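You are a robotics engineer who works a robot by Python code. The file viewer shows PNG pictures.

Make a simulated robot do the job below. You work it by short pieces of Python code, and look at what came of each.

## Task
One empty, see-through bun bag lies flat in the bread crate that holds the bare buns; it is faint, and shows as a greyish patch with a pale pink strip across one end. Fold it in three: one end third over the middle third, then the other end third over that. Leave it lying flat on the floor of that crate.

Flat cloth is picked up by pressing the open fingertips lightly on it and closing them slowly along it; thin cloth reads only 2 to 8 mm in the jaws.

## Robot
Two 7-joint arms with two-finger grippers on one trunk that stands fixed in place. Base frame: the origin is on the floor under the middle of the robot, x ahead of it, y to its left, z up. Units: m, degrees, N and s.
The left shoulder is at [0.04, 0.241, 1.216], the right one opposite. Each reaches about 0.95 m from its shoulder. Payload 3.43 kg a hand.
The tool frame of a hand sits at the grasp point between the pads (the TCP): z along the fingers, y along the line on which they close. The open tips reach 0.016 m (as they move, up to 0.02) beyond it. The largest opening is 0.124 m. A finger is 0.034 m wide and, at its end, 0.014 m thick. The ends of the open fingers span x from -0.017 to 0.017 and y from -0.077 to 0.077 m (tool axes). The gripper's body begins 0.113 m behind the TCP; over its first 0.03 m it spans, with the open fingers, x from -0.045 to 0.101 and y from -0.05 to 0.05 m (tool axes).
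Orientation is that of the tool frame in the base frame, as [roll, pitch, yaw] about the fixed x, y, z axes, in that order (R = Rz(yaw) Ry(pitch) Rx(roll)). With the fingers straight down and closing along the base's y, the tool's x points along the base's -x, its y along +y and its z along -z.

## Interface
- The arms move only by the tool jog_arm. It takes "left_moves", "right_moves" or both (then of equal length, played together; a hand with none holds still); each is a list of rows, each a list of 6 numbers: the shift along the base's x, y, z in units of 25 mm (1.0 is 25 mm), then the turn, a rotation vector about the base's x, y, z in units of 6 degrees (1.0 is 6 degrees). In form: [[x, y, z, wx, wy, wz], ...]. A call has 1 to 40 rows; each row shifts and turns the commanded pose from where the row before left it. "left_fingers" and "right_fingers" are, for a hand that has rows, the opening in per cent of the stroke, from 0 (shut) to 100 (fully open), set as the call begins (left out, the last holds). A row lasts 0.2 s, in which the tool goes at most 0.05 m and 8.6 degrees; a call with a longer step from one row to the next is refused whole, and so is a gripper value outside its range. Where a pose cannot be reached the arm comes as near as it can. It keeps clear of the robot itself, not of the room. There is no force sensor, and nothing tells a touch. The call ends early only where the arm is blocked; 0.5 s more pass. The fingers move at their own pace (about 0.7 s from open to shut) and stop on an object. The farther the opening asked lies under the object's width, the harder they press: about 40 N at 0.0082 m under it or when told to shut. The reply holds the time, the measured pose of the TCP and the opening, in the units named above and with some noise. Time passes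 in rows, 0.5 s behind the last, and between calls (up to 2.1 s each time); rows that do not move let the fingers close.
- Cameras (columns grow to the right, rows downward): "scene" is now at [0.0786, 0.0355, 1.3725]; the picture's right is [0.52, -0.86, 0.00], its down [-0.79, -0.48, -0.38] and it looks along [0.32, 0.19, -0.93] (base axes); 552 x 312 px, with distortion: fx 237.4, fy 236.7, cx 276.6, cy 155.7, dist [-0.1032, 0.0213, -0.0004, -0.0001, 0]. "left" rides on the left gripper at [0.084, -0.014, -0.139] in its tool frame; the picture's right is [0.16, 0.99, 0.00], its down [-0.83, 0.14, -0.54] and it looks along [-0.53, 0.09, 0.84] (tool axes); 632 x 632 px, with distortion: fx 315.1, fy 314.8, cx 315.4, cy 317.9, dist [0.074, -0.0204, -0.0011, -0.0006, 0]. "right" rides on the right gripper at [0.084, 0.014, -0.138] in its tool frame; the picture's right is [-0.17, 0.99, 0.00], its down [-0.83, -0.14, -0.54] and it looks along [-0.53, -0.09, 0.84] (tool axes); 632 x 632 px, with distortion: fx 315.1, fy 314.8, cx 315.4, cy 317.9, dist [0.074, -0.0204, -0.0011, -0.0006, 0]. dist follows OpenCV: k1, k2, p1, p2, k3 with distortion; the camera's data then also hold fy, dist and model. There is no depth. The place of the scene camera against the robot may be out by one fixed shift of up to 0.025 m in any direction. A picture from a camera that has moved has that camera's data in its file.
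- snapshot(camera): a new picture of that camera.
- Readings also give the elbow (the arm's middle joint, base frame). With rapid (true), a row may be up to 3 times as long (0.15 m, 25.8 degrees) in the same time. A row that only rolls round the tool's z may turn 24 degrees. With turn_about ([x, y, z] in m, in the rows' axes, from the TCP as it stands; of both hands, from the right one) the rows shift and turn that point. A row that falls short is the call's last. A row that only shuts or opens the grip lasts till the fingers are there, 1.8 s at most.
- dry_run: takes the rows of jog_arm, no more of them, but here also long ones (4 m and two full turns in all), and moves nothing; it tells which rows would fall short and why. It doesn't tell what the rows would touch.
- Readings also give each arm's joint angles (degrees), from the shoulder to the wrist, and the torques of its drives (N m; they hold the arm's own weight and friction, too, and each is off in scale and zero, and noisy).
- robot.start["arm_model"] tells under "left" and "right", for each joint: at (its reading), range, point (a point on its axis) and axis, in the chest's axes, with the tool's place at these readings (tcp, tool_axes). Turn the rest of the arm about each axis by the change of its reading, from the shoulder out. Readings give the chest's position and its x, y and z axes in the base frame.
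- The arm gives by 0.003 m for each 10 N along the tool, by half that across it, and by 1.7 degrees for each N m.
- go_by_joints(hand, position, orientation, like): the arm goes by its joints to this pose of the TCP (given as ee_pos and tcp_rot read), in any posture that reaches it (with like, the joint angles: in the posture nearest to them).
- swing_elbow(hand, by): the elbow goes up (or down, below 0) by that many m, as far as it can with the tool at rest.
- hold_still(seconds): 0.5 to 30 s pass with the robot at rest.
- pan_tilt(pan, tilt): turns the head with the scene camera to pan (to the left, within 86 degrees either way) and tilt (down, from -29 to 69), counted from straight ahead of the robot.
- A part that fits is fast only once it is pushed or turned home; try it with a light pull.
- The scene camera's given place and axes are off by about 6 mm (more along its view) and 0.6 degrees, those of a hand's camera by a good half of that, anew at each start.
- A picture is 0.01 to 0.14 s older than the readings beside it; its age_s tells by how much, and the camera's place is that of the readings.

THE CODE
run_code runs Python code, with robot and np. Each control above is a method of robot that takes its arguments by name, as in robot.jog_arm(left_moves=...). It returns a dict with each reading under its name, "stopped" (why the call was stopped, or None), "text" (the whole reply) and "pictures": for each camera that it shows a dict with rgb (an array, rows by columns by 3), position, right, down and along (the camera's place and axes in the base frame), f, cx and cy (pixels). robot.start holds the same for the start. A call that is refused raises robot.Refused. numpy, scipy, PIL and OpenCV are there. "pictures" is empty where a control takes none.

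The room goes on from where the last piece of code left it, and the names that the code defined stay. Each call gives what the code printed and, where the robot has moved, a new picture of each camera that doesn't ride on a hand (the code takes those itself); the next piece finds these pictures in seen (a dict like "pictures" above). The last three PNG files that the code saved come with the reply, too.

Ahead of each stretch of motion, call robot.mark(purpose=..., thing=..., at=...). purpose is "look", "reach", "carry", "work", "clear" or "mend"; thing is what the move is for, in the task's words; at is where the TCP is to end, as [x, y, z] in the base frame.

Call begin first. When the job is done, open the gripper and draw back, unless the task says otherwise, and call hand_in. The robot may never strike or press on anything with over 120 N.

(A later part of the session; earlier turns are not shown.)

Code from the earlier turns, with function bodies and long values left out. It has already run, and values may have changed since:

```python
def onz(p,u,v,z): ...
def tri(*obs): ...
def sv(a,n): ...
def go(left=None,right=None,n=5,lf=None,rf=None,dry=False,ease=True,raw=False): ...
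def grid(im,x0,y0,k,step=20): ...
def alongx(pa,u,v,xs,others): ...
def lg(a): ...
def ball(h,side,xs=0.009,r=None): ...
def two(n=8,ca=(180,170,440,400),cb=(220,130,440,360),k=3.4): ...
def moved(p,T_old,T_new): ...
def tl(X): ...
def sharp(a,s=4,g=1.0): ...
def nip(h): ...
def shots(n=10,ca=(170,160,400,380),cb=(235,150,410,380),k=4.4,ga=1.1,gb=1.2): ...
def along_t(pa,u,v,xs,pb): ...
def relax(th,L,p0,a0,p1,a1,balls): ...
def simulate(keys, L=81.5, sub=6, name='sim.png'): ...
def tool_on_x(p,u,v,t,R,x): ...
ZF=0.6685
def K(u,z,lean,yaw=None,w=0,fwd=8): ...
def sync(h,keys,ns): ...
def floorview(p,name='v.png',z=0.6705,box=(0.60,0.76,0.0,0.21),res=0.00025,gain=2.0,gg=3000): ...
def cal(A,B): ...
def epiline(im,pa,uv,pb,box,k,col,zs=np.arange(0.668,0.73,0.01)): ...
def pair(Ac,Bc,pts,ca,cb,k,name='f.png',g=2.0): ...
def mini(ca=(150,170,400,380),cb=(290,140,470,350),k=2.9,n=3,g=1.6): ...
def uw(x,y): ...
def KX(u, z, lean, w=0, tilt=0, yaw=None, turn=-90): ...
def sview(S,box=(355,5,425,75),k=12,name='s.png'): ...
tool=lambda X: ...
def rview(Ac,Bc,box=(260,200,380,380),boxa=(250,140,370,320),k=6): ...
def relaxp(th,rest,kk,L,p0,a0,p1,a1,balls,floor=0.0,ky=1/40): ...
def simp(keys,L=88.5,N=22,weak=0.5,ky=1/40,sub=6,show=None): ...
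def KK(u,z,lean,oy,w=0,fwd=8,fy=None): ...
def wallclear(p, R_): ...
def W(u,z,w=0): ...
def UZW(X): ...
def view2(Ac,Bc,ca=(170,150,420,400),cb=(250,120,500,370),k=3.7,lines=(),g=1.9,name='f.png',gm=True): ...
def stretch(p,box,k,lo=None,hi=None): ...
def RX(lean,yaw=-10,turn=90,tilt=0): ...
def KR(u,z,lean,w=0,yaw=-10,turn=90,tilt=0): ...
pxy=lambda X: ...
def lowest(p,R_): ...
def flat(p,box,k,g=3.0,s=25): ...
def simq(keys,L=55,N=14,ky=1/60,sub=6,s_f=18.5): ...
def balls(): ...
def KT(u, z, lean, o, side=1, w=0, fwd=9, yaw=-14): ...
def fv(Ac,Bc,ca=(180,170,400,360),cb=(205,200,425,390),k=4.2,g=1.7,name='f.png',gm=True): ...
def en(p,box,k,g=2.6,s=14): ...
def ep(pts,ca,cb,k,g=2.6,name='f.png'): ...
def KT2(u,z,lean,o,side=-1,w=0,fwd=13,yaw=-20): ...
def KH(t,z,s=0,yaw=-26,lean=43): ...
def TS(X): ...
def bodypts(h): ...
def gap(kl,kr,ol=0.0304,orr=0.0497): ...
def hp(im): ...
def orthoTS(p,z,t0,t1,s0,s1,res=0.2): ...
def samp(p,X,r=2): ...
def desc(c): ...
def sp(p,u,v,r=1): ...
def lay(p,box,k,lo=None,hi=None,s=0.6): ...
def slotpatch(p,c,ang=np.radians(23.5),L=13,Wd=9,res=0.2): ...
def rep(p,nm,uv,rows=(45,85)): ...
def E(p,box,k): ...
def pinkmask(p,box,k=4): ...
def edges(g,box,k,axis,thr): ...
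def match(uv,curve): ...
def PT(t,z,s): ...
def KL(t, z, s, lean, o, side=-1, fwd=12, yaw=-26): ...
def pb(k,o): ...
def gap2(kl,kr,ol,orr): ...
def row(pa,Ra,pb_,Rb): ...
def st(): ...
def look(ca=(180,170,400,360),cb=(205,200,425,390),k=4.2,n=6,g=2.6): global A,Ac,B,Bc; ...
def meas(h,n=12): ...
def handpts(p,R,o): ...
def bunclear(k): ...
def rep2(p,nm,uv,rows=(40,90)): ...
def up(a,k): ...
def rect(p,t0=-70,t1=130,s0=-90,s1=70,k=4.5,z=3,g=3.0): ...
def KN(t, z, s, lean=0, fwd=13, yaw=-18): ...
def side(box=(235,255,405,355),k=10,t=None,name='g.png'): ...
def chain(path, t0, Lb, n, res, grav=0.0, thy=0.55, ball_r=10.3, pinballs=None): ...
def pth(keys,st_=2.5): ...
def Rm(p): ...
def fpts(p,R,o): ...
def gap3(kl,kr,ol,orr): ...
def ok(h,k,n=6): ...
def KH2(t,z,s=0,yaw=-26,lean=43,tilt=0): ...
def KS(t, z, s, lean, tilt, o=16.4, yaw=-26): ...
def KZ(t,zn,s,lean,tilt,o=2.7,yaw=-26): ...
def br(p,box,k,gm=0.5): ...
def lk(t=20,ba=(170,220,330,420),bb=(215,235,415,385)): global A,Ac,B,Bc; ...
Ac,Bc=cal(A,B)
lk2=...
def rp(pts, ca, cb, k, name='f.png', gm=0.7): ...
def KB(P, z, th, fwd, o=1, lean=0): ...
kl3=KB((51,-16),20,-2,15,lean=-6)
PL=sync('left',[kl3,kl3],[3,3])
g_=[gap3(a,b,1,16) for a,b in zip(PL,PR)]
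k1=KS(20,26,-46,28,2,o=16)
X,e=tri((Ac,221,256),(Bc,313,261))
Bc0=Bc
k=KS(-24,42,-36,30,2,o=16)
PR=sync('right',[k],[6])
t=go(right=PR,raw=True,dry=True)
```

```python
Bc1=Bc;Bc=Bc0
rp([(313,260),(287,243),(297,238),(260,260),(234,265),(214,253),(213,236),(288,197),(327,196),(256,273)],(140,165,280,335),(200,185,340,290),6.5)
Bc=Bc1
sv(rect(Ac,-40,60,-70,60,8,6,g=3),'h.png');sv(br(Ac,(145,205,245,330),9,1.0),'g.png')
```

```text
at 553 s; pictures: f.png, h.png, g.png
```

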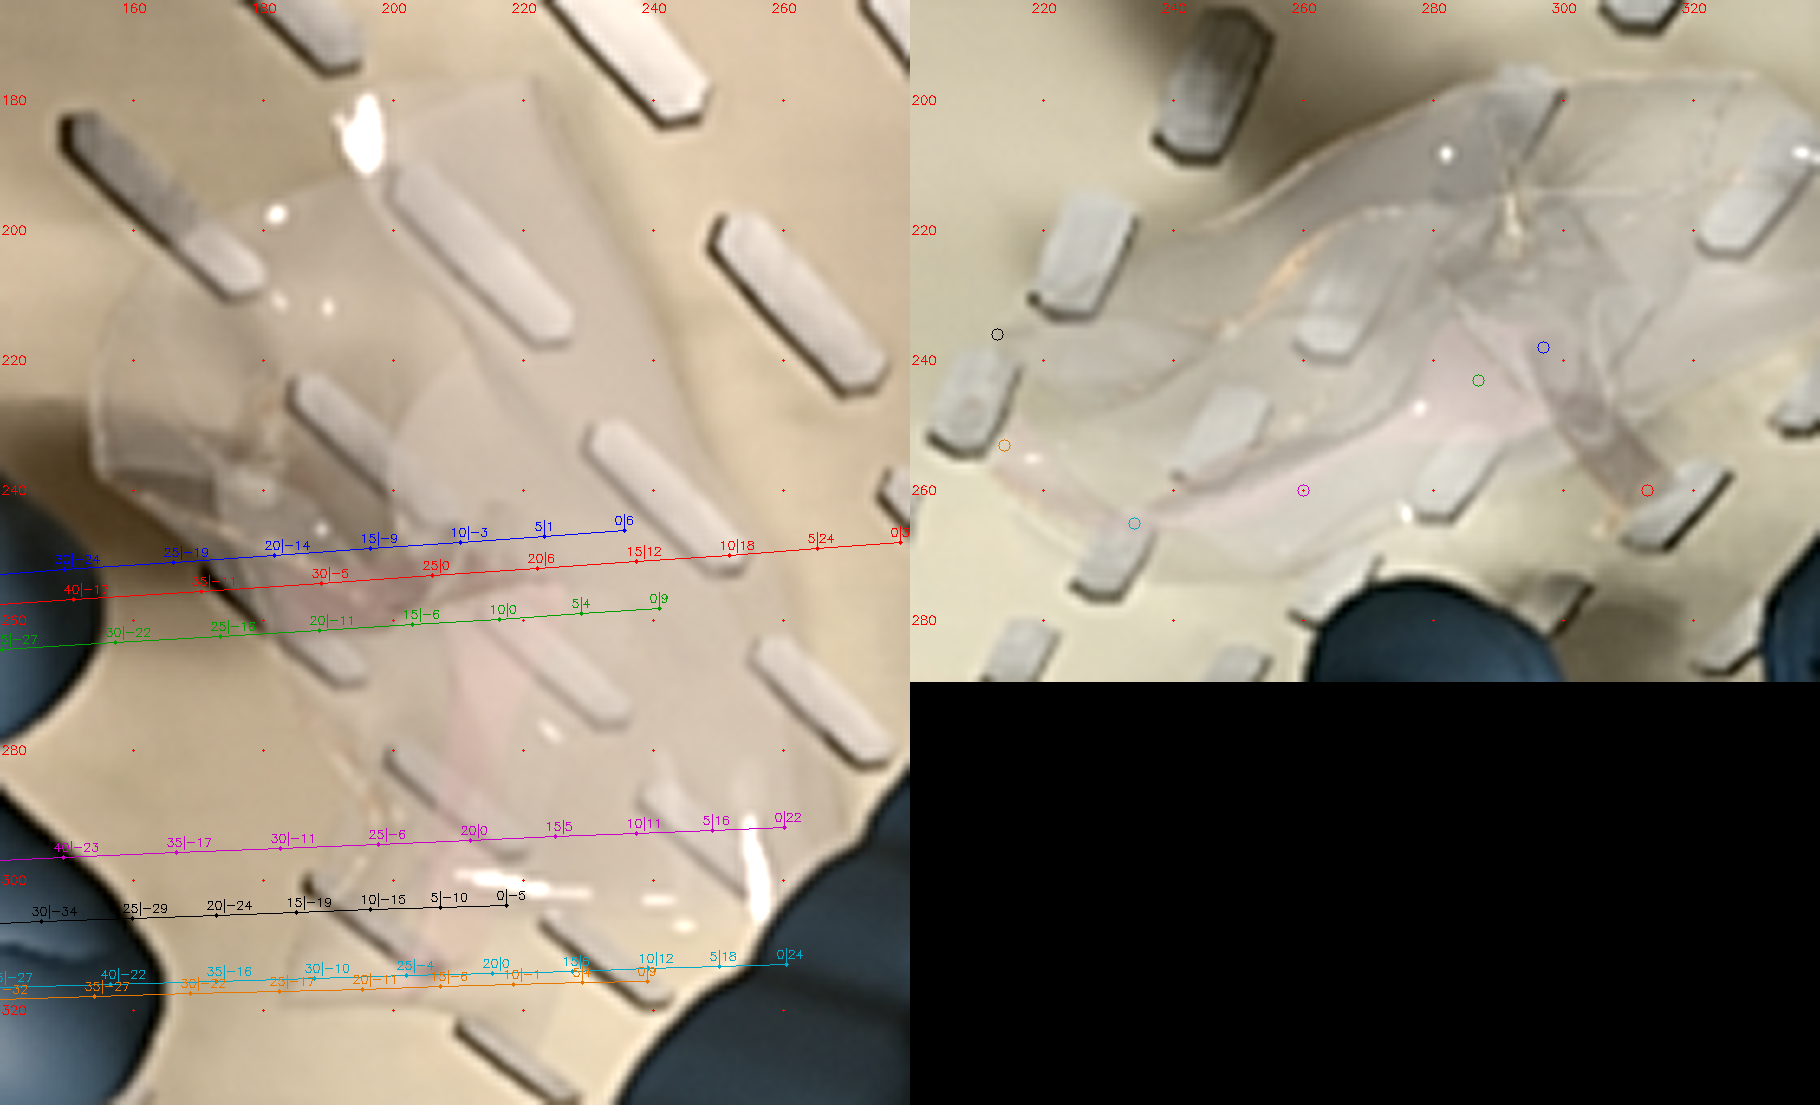

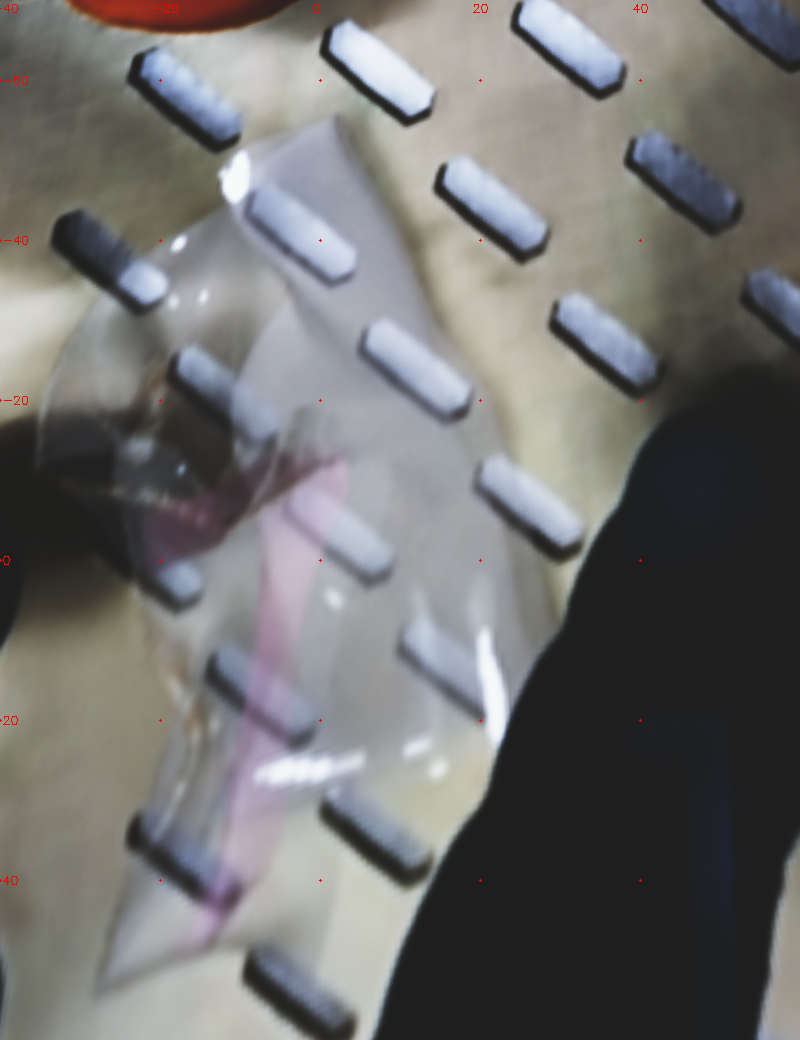

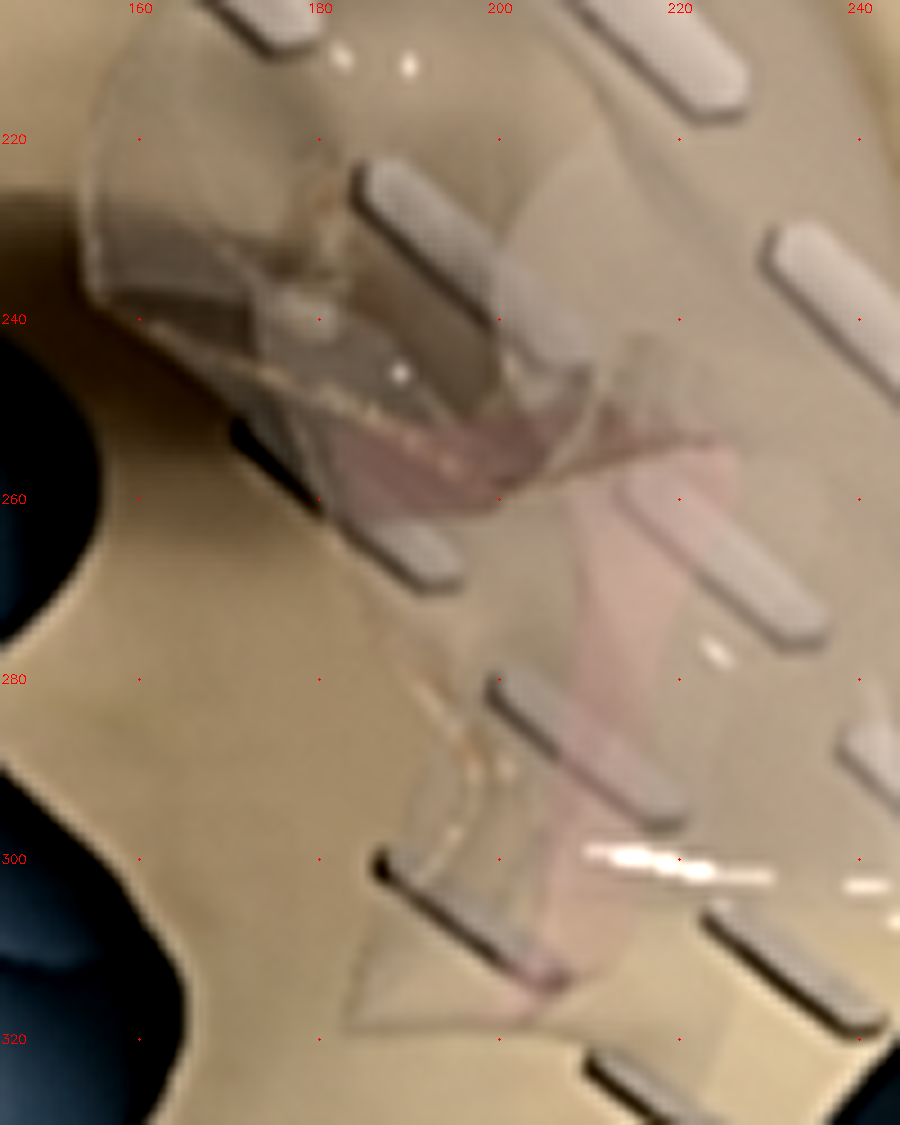

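```python
for ln,tl in [(25,-2),(28,-2),(32,-2),(28,0),(32,-4)]:
    k=KS(4,10.5,-10,ln,tl,o=3);k2=KS(6,12,-42,ln,tl,o=35)
    print(ln,tl,ok('right',k),ok('right',k2),pb(k,3),gap3(kl3,k,1,3),bunclear(k))
```

```text
25 -2 False True [[-12.0, 9.8, 11.5], [4.3, 17.4, 11.6], [-12.3, 10.5, -9.9], [4.0, 18.1, -10.0]] (28.0, 30.1) [55, 56]
28 -2 True True [[-11.5, 9.8, 11.6], [4.4, 18.3, 11.5], [-11.9, 10.5, -10.0], [4.0, 19.0, -10.0]] (27.9, 36.6) [51, 49]
32 -2 True True [[-10.8, 9.9, 11.6], [4.4, 19.4, 11.6], [-11.2, 10.5, -10.0], [4.0, 20.0, -10.0]] (27.8, 45.1) [45, 41]
28 0 True True [[-11.8, 10.5, 11.6], [4.0, 19.0, 11.6], [-11.9, 10.5, -10.0], [4.0, 19.0, -10.0]] (27.9, 35.6) [54, 52]
32 -4 False True [[-10.4, 9.2, 11.5], [4.8, 18.8, 11.6], [-11.2, 10.5, -10.0], [4.0, 20.0, -10.0]] (27.8, 46.4) [43, 38]
at 553 s; pictures: scene
```

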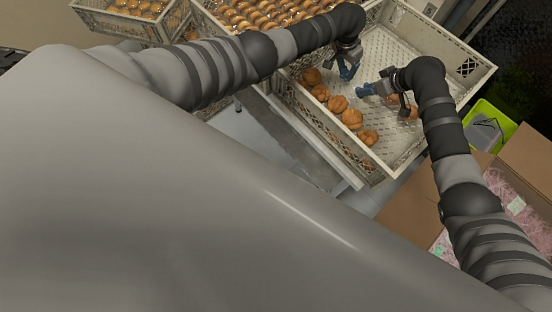

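```python
ks=[KS(-8,41,-10,28,-1,o=3),KS(-2,25,-9,28,-2,o=3),KS(4,11,-9.5,28,-2,o=3)]
PR=sync('right',ks,[4,3,4])
t=go(right=PR,raw=True,dry=True)
if 'every row' in t:
    robot.mark(purpose='work',thing='bun bag: press the second fold',at=ks[-1][0].tolist())
    r=go(right=PR,raw=True,rf=3/1.24)
    st();lk2(0,ba=(130,160,310,340));sv(en(Bc,(215,225,415,350),7,3),'g.png');sv(en(Ac,(140,165,290,345),6,3),'h.png')
```

```text
right hand would fall short: row 11 (row 11: the arm is stretched; short by 0.004 m and 0.0 degrees; no clear posture reaches the last pose from here; it does with the tool turned by [-12.0, -24.0, -14.0] degrees about the base axes)
at 553 s; pictures: scene
```

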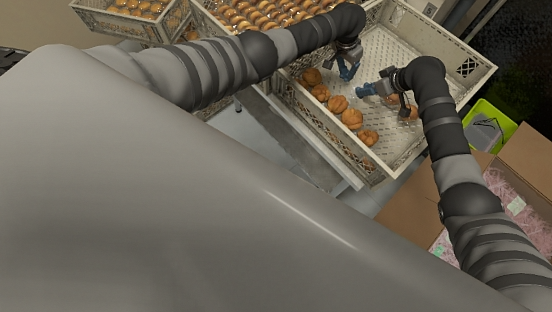

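```python
for ln,tl,yw in [(31,-1,-26),(34,-1,-26),(28,-1,-32),(31,-1,-32),(31,-2,-32),(28,0,-26)]:
    print(ln,tl,yw,[ok('right',KS(4,9,s,ln,tl,o=3,yaw=yw),10) for s in (-9,-6,-3)])
```

```text
31 -1 -26 [True, True, True]
34 -1 -26 [True, True, True]
28 -1 -32 [True, True, True]
31 -1 -32 [True, True, True]
31 -2 -32 [True, True, True]
28 0 -26 [True, True, True]
at 553 s; pictures: scene
```

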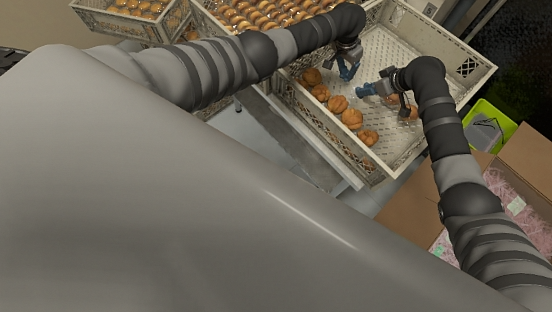

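```python
ks=[KS(-8,41,-10,30,0,o=3),KS(-2,25,-9,30,-1,o=3),KS(4,10.5,-9.5,30,-1,o=3)]
PR=sync('right',ks,[4,3,4])
t=go(right=PR,raw=True,dry=True)
if 'every row' in t:
    robot.mark(purpose='work',thing='bun bag: press the second fold',at=ks[-1][0].tolist())
    r=go(right=PR,raw=True,rf=3/1.24)
    st();lk2(0,ba=(130,160,310,340));sv(en(Bc,(215,225,415,350),7,3),'g.png');sv(en(Ac,(140,165,290,345),6,3),'h.png')
```

```text
every row is in reach
t 555.8 stopped None
  right [0.6915, 0.0407, 0.6925] err mm [-0.8  0.7  1.4] rot err [ 0.4 -0.2  0.1] open 0.0031 tau [23.44, -4.31, 1.5, 6.47] q [54.2, -7.3, -39.0, 22.3, 71.4, -63.2, -37.5] elb [0.3478, -0.176, 1.0241]
[[49.9, 21.3, -20.2], [51.1, 25.8, -2.9], [68.5, 19.4, -21.1], [69.7, 24.0, -3.7], [-11.0, 11.5, 11.1], [4.5, 20.7, 11.1], [-11.2, 11.8, -10.6], [4.3, 21.0, -10.6]]
at 556 s; pictures: scene, f.png, g.png, h.png
```

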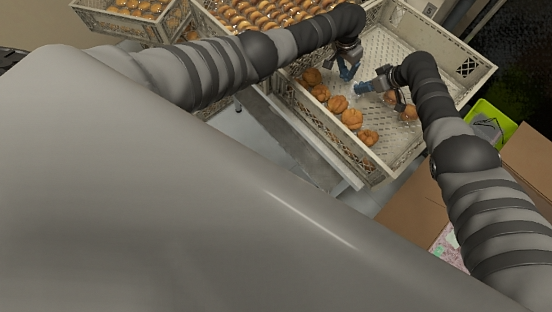

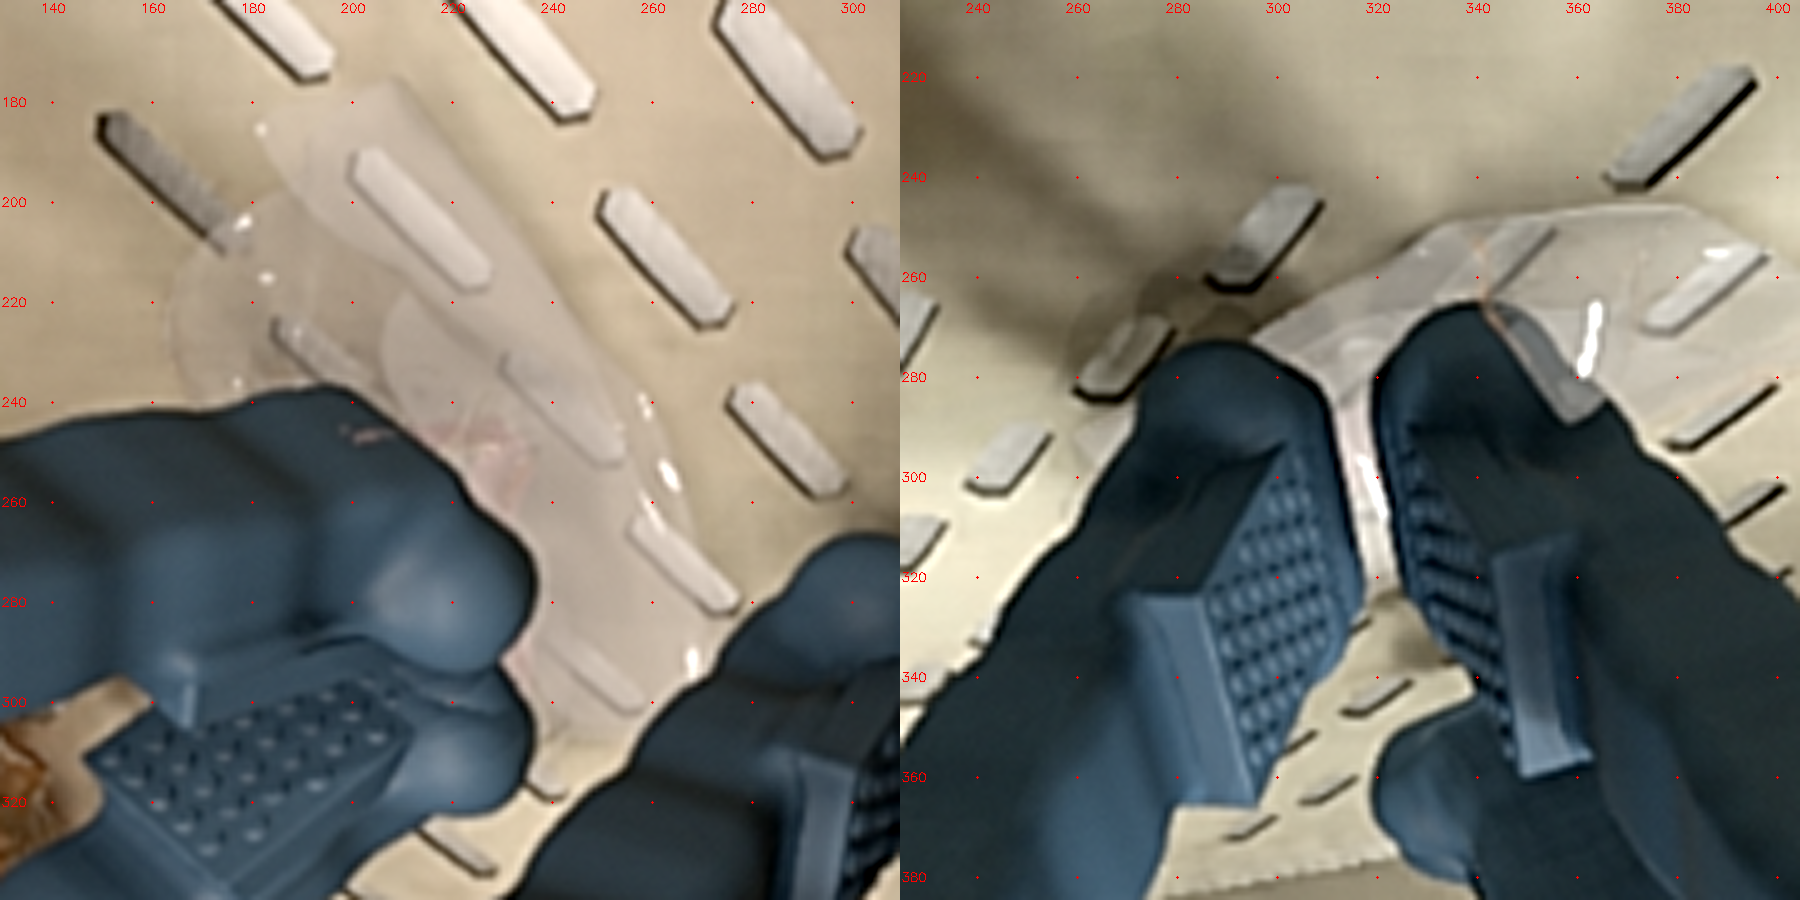

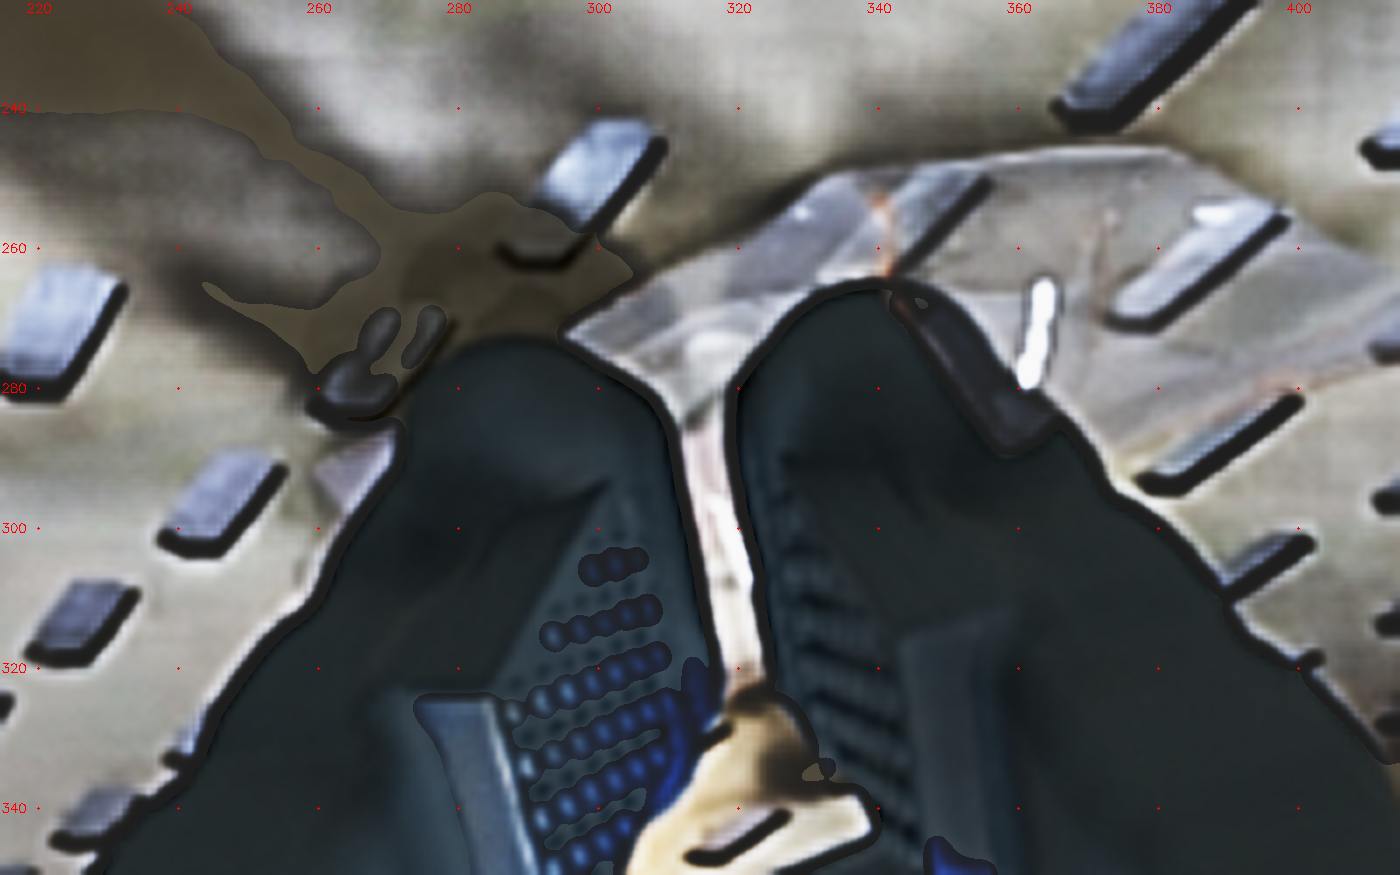

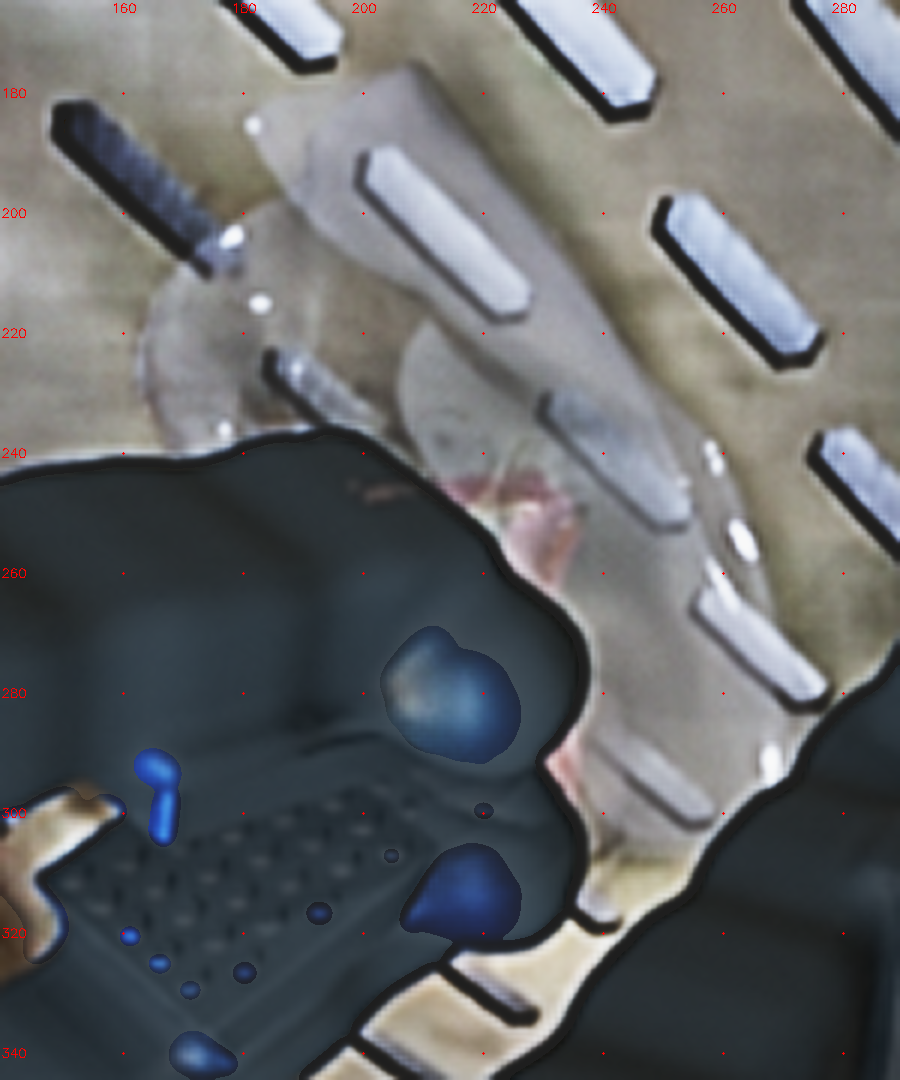

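```python
for uv in [(382,246),(333,249),(310,262),(295,272),(260,292),(358,289)]:
    print(uv,[TS(onz(Bc,*uv,ZF+z/1000)).tolist() for z in (2,6,12,20)])
for uv in [(208,176),(250,230),(267,265),(272,290),(245,307),(230,250),(200,246)]:
    print('L',uv,[TS(onz(Ac,*uv,ZF+z/1000)).tolist() for z in (3,10,22)])
```

```text
(382, 246) [[-23.8, 2.0, -35.2], [-28.9, 6.0, -34.1], [-36.6, 12.0, -32.6], [-46.8, 20.0, -30.5]]
(333, 249) [[-28.0, 2.0, -10.9], [-32.9, 6.0, -10.8], [-40.2, 12.0, -10.8], [-50.1, 20.0, -10.6]]
(310, 262) [[-20.7, 2.0, 1.7], [-25.9, 6.0, 1.3], [-33.8, 12.0, 0.6], [-44.2, 20.0, -0.2]]
(295, 272) [[-14.2, 2.0, 10.9], [-19.7, 6.0, 10.1], [-28.0, 12.0, 8.9], [-38.9, 20.0, 7.4]]
(260, 292) [[-0.5, 2.0, 34.3], [-6.5, 6.0, 32.6], [-15.5, 12.0, 30.0], [-27.6, 20.0, 26.5]]
(358, 289) [[13.0, 2.0, -22.6], [6.4, 6.0, -22.1], [-3.4, 12.0, -21.4], [-16.5, 20.0, -20.2]]
L (208, 176) [[-5.6, 3.0, -52.3], [-2.7, 10.0, -56.1], [2.2, 22.0, -62.4]]
L (250, 230) [[14.8, 3.0, -29.9], [16.7, 10.0, -34.7], [20.0, 22.0, -43.0]]
L (267, 265) [[25.5, 3.0, -10.0], [26.9, 10.0, -15.8], [29.2, 22.0, -25.7]]
L (272, 290) [[30.2, 3.0, 8.2], [31.3, 10.0, 1.5], [33.3, 22.0, -9.9]]
L (245, 307) [[13.9, 3.0, 29.4], [15.9, 10.0, 21.7], [19.2, 22.0, 8.5]]
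L (230, 250) [[4.1, 3.0, -13.7], [6.5, 10.0, -19.3], [10.7, 22.0, -28.9]]
L (200, 246) [[-12.6, 3.0, -10.9], [-9.5, 10.0, -16.7], [-3.9, 22.0, -26.5]]
at 556 s; pictures: none, as the robot has not moved
```

```python
robot.mark(purpose='work',thing='bun bag: smooth the pink third outward',at=KS(8,10.5,-30,31,-2,o=25)[0].tolist())
for k,o in [(KS(6,10,-19.5,31,-2,o=14),14),(KS(8,10.5,-30,31,-2.5,o=25),25)]:
    if not ok('right',k,2): print('short');break
    r=go(right=sync('right',[k],[2]),raw=True,rf=o/1.24)
st();lk2(0,ba=(130,160,310,340));sv(en(Bc,(215,225,415,350),7,3),'g.png');sv(en(Ac,(140,165,290,345),6,3),'h.png')
```

```text
t 556.8 stopped None
  right [0.6901, 0.043, 0.6918] err mm [ 0.8 -0.8  1.4] rot err [ 0.3 -0.3  0.1] open 0.0142 tau [24.0, -4.25, 1.82, 6.45] q [54.2, -7.7, -38.1, 20.9, 72.5, -62.7, -39.8] elb [0.3492, -0.1742, 1.026]
t 558.0 stopped None
  right [0.6851, 0.0478, 0.6919] err mm [-0.8 -0.2  1.4] rot err [ 0.3  0.  -0.1] open 0.0246 tau [23.84, -4.24, 2.35, 6.6] q [53.9, -7.8, -38.1, 21.8, 72.4, -63.5, -38.6] elb [0.3445, -0.1744, 1.0199]
[[49.9, 21.3, -20.3], [51.2, 25.8, -2.9], [68.6, 19.4, -21.1], [69.8, 24.0, -3.8], [-6.9, 10.2, 12.7], [8.4, 19.5, 12.7], [-7.8, 11.9, -30.4], [7.5, 21.3, -30.4]]
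at 558 s; pictures: scene, f.png, g.png, h.png
```

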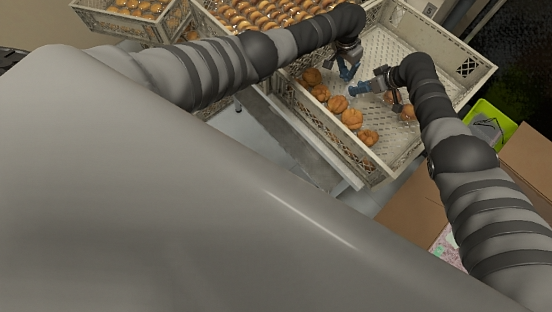

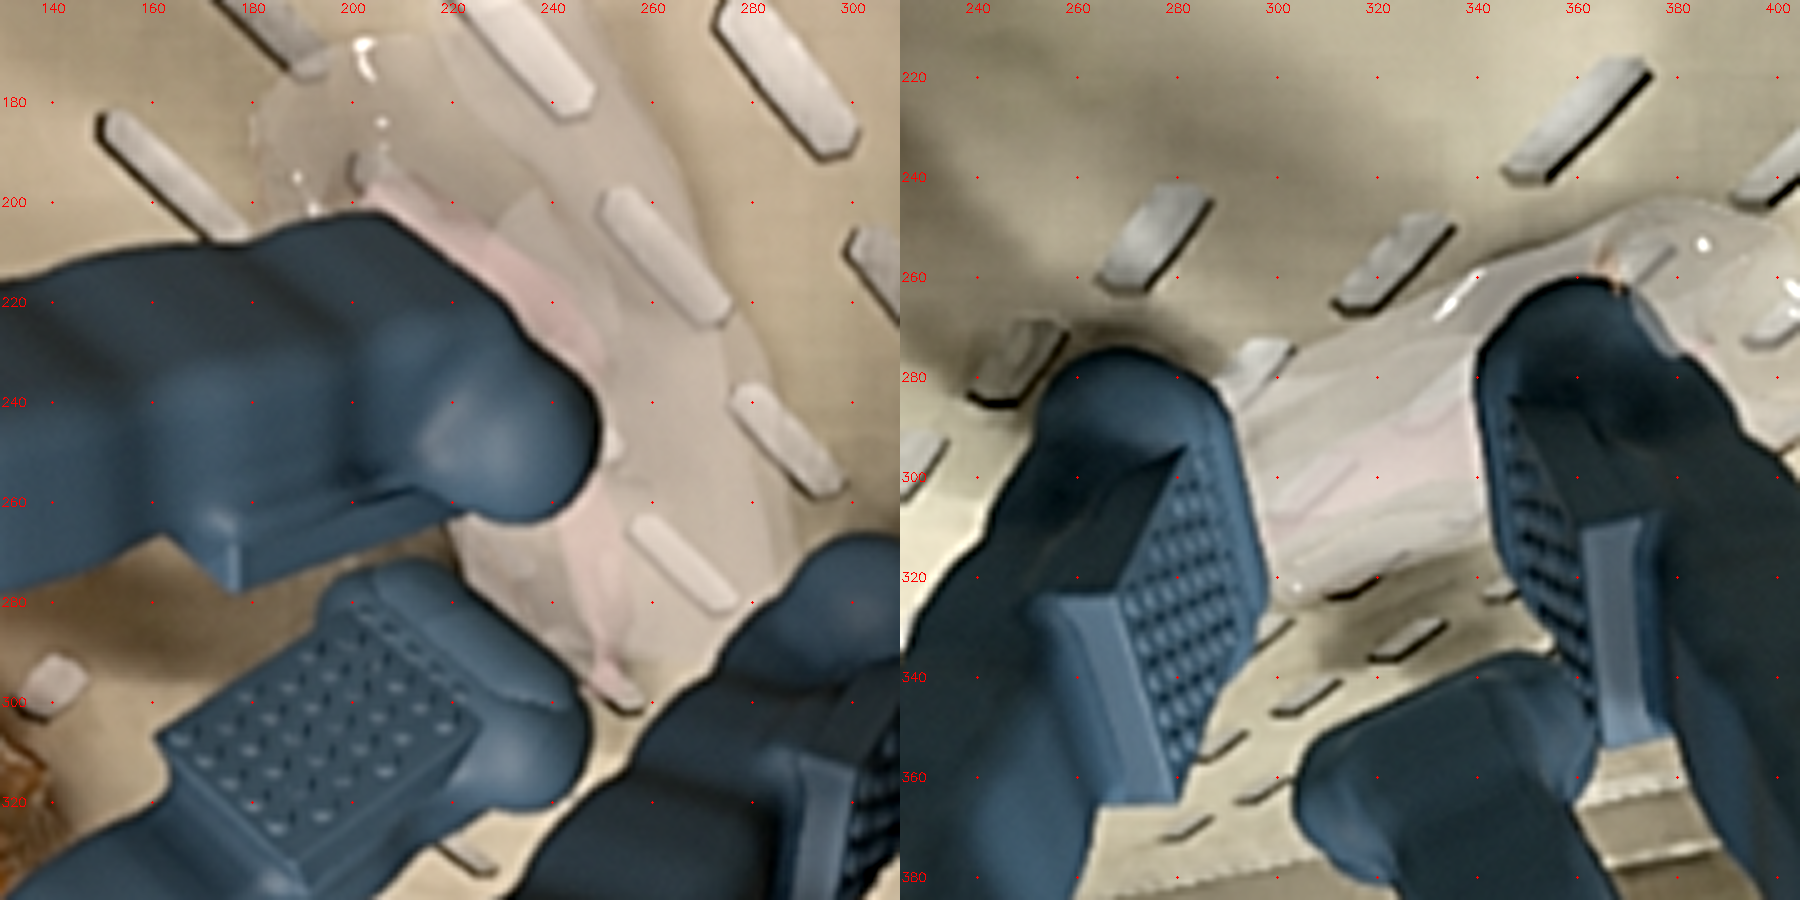

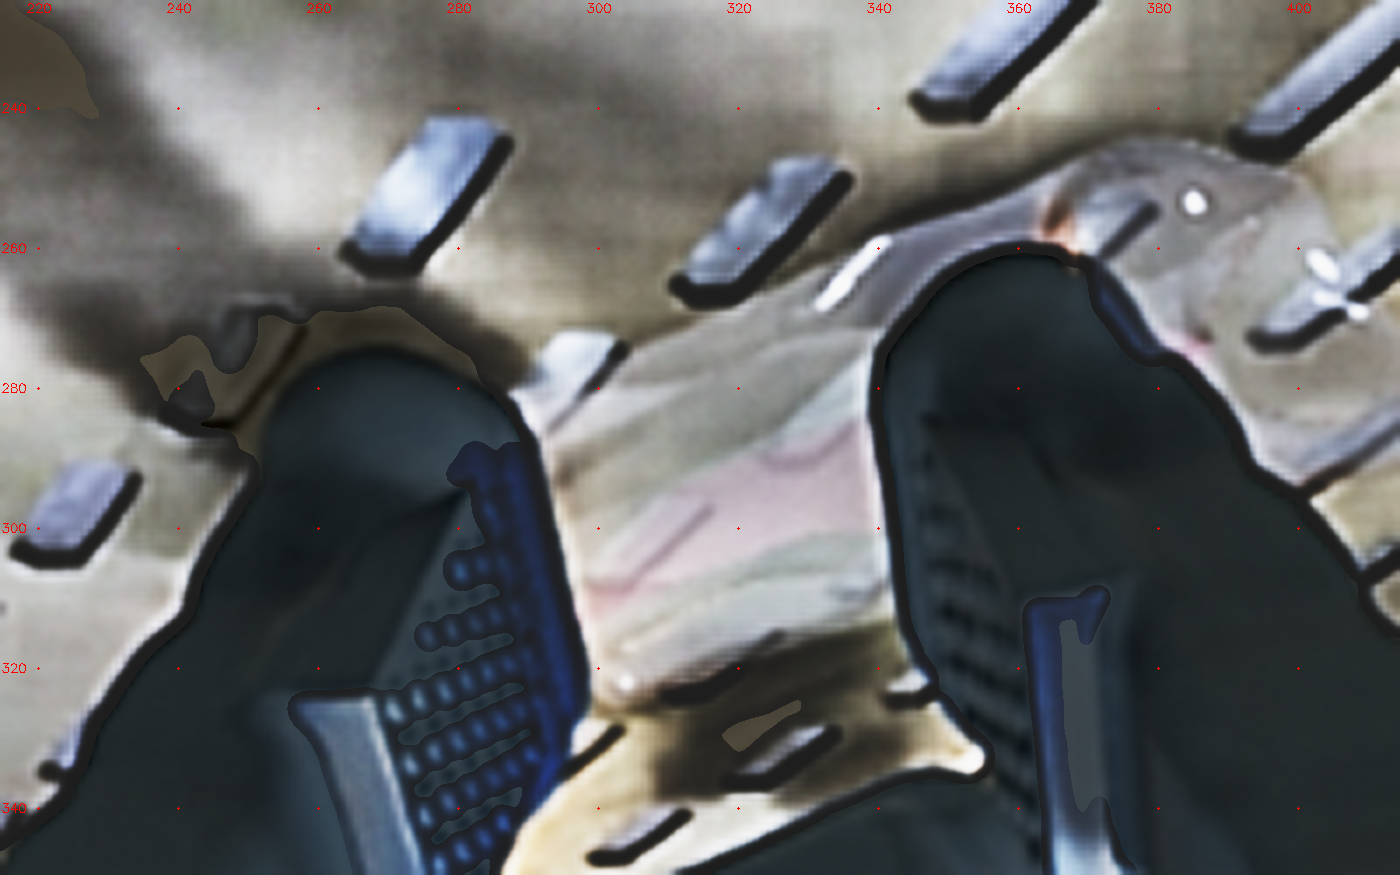

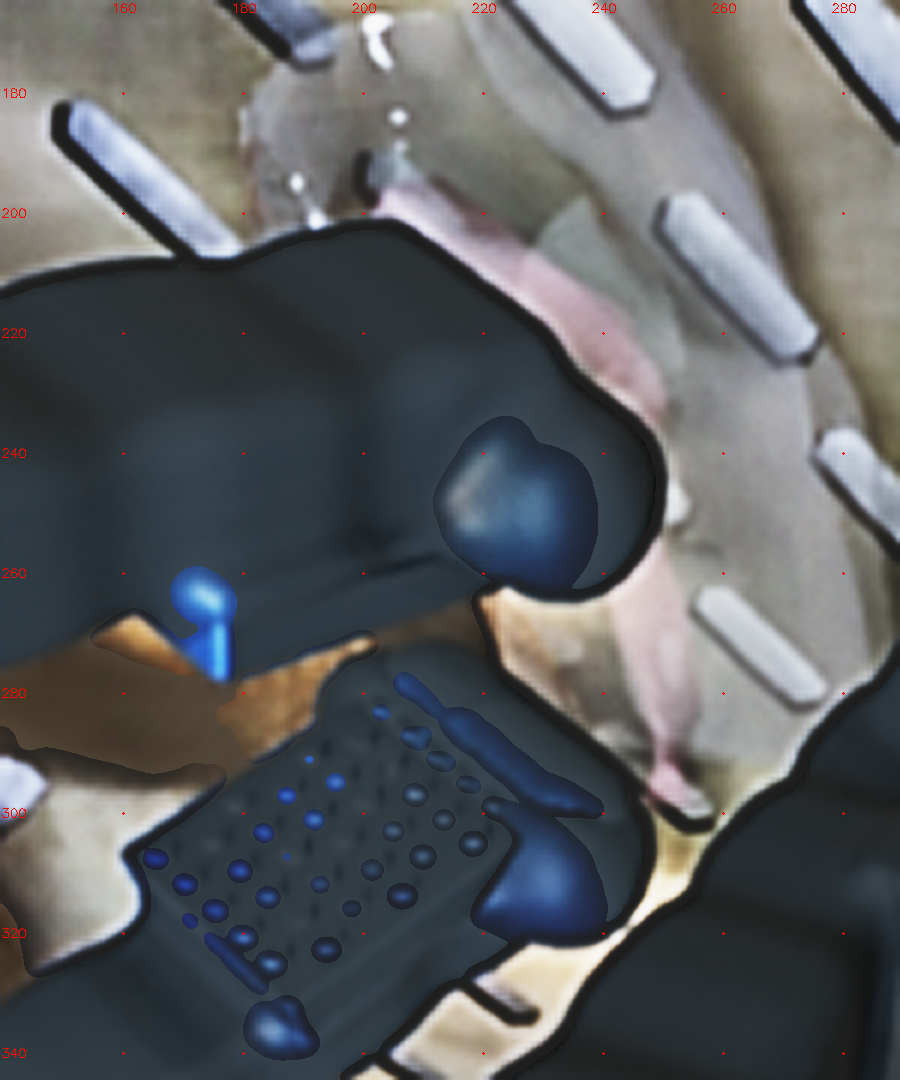

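```python
sv(en(Ac,(140,100,320,330),5,3),'f.png');sv(rect(Ac,-40,60,-90,40,8,5,g=3),'h.png');sv(rect(Bc,-40,60,-90,40,8,5,g=3),'g.png')
```

```text
at 558 s; pictures: f.png, h.png, g.png
```

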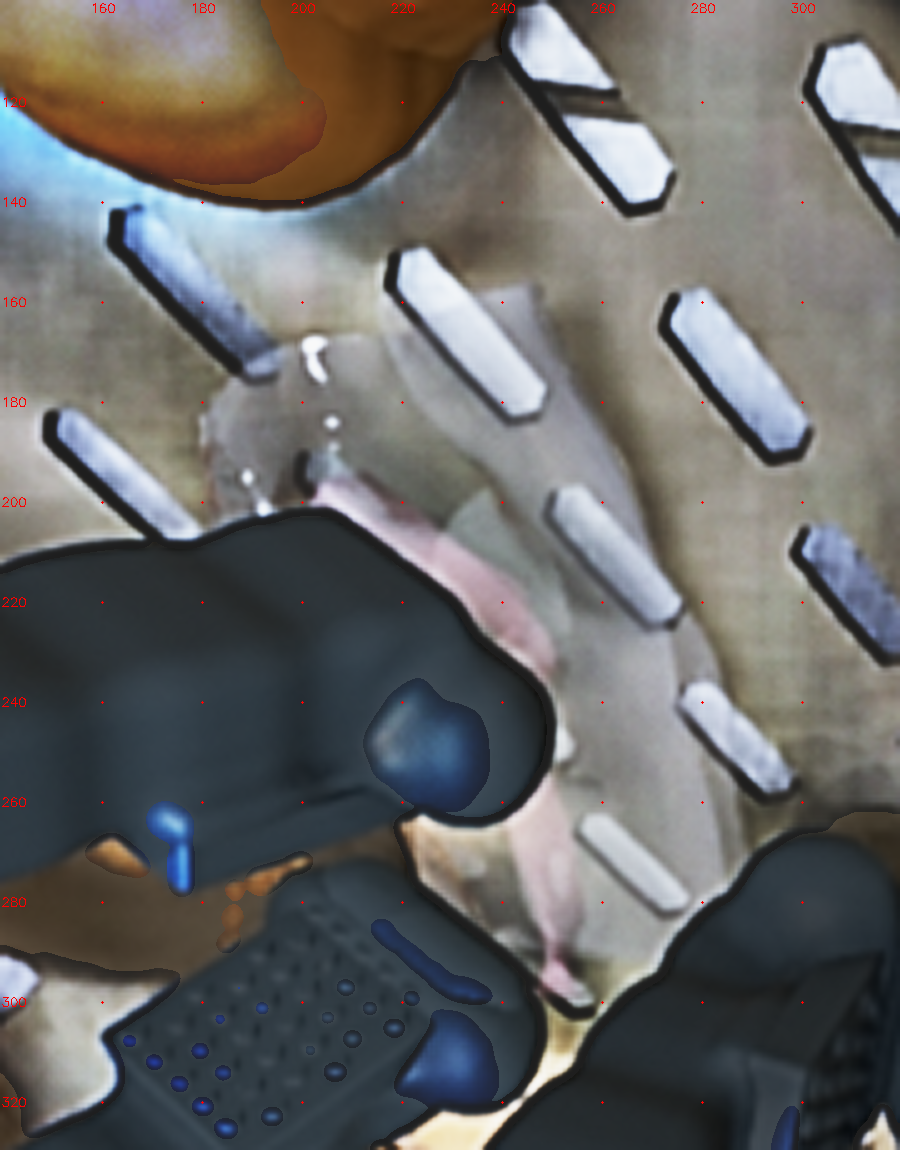

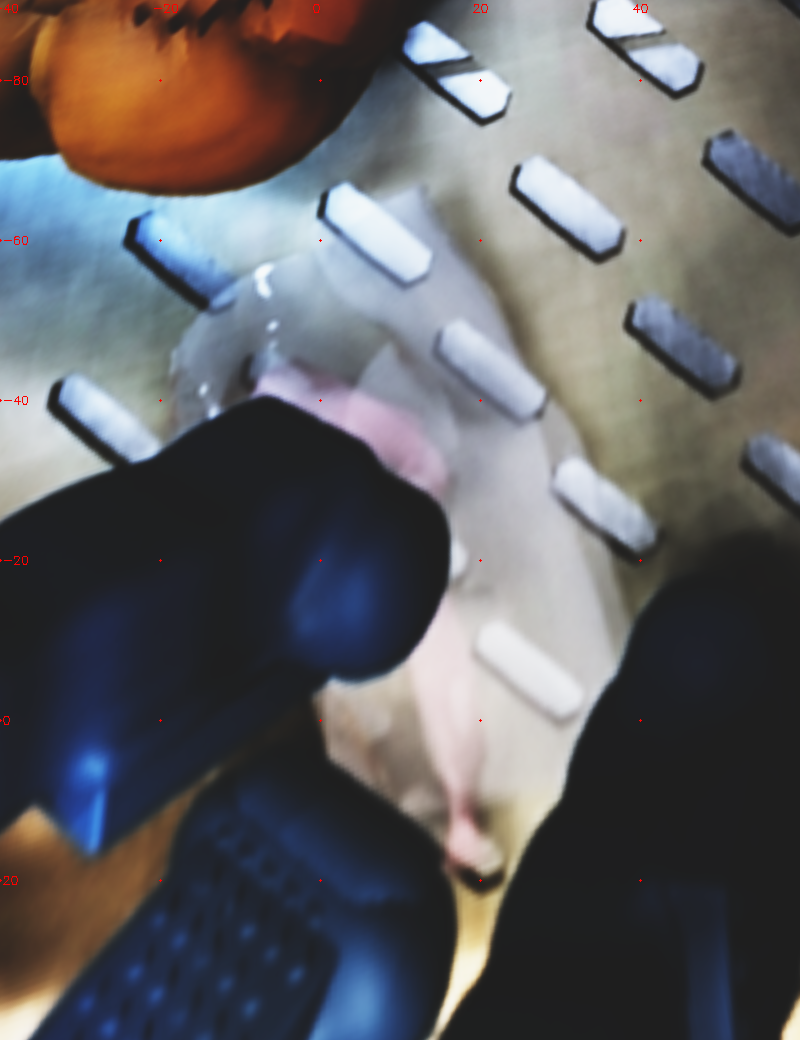

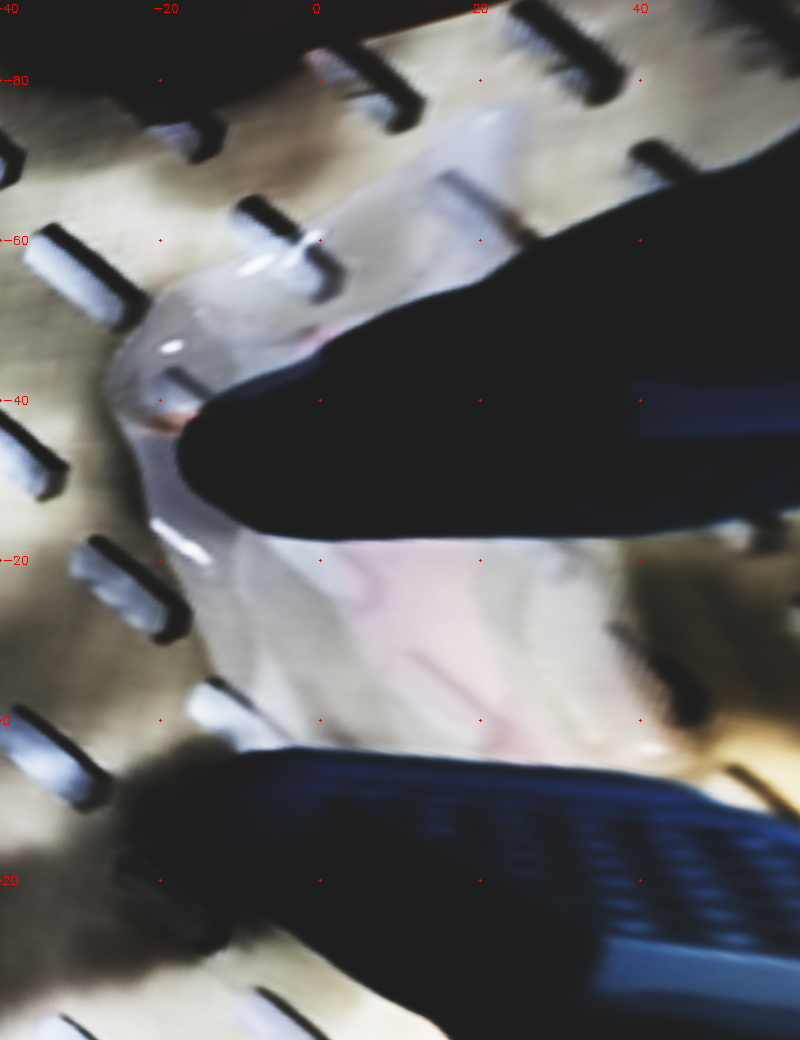

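```python
ks=[KS(6,22,-30,31,-1,o=25),KS(-15,30,-35,30,1,o=25),KS(-42,26,-42,30,1,o=25)]
PR=sync('right',ks,[3,3,4])
t=go(right=PR,raw=True,dry=True);print(bunclear(ks[-1]))
if 'every row' in t:
    robot.mark(purpose='reach',thing='bun bag: behind the second fold',at=ks[-1][0].tolist())
    r=go(right=PR,raw=True)
    st();lk2(0,ba=(150,140,330,320));sv(en(Bc,(215,235,415,345),7,3),'g.png');sv(en(Ac,(160,140,310,320),6,3),'h.png')
```

```text
every row is in reach
[85, 74]
t 560.6 stopped None
  right [0.6515, 0.0084, 0.7081] err mm [-0.9  0.4  1. ] rot err [ 0.4 -0.2  0. ] open 0.0246 tau [21.37, -2.01, 4.72, 7.68] q [41.9, 5.9, -43.1, 57.1, 68.4, -73.3, -16.9] elb [0.3023, -0.2596, 0.9582]
[[49.9, 21.2, -20.3], [51.2, 25.7, -2.9], [68.6, 19.3, -21.1], [69.8, 23.9, -3.8], [-57.9, 27.6, 0.4], [-42.3, 36.7, 0.4], [-57.4, 27.0, -42.8], [-42.0, 36.1, -42.8]]
at 561 s; pictures: scene, f.png, g.png, h.png
```

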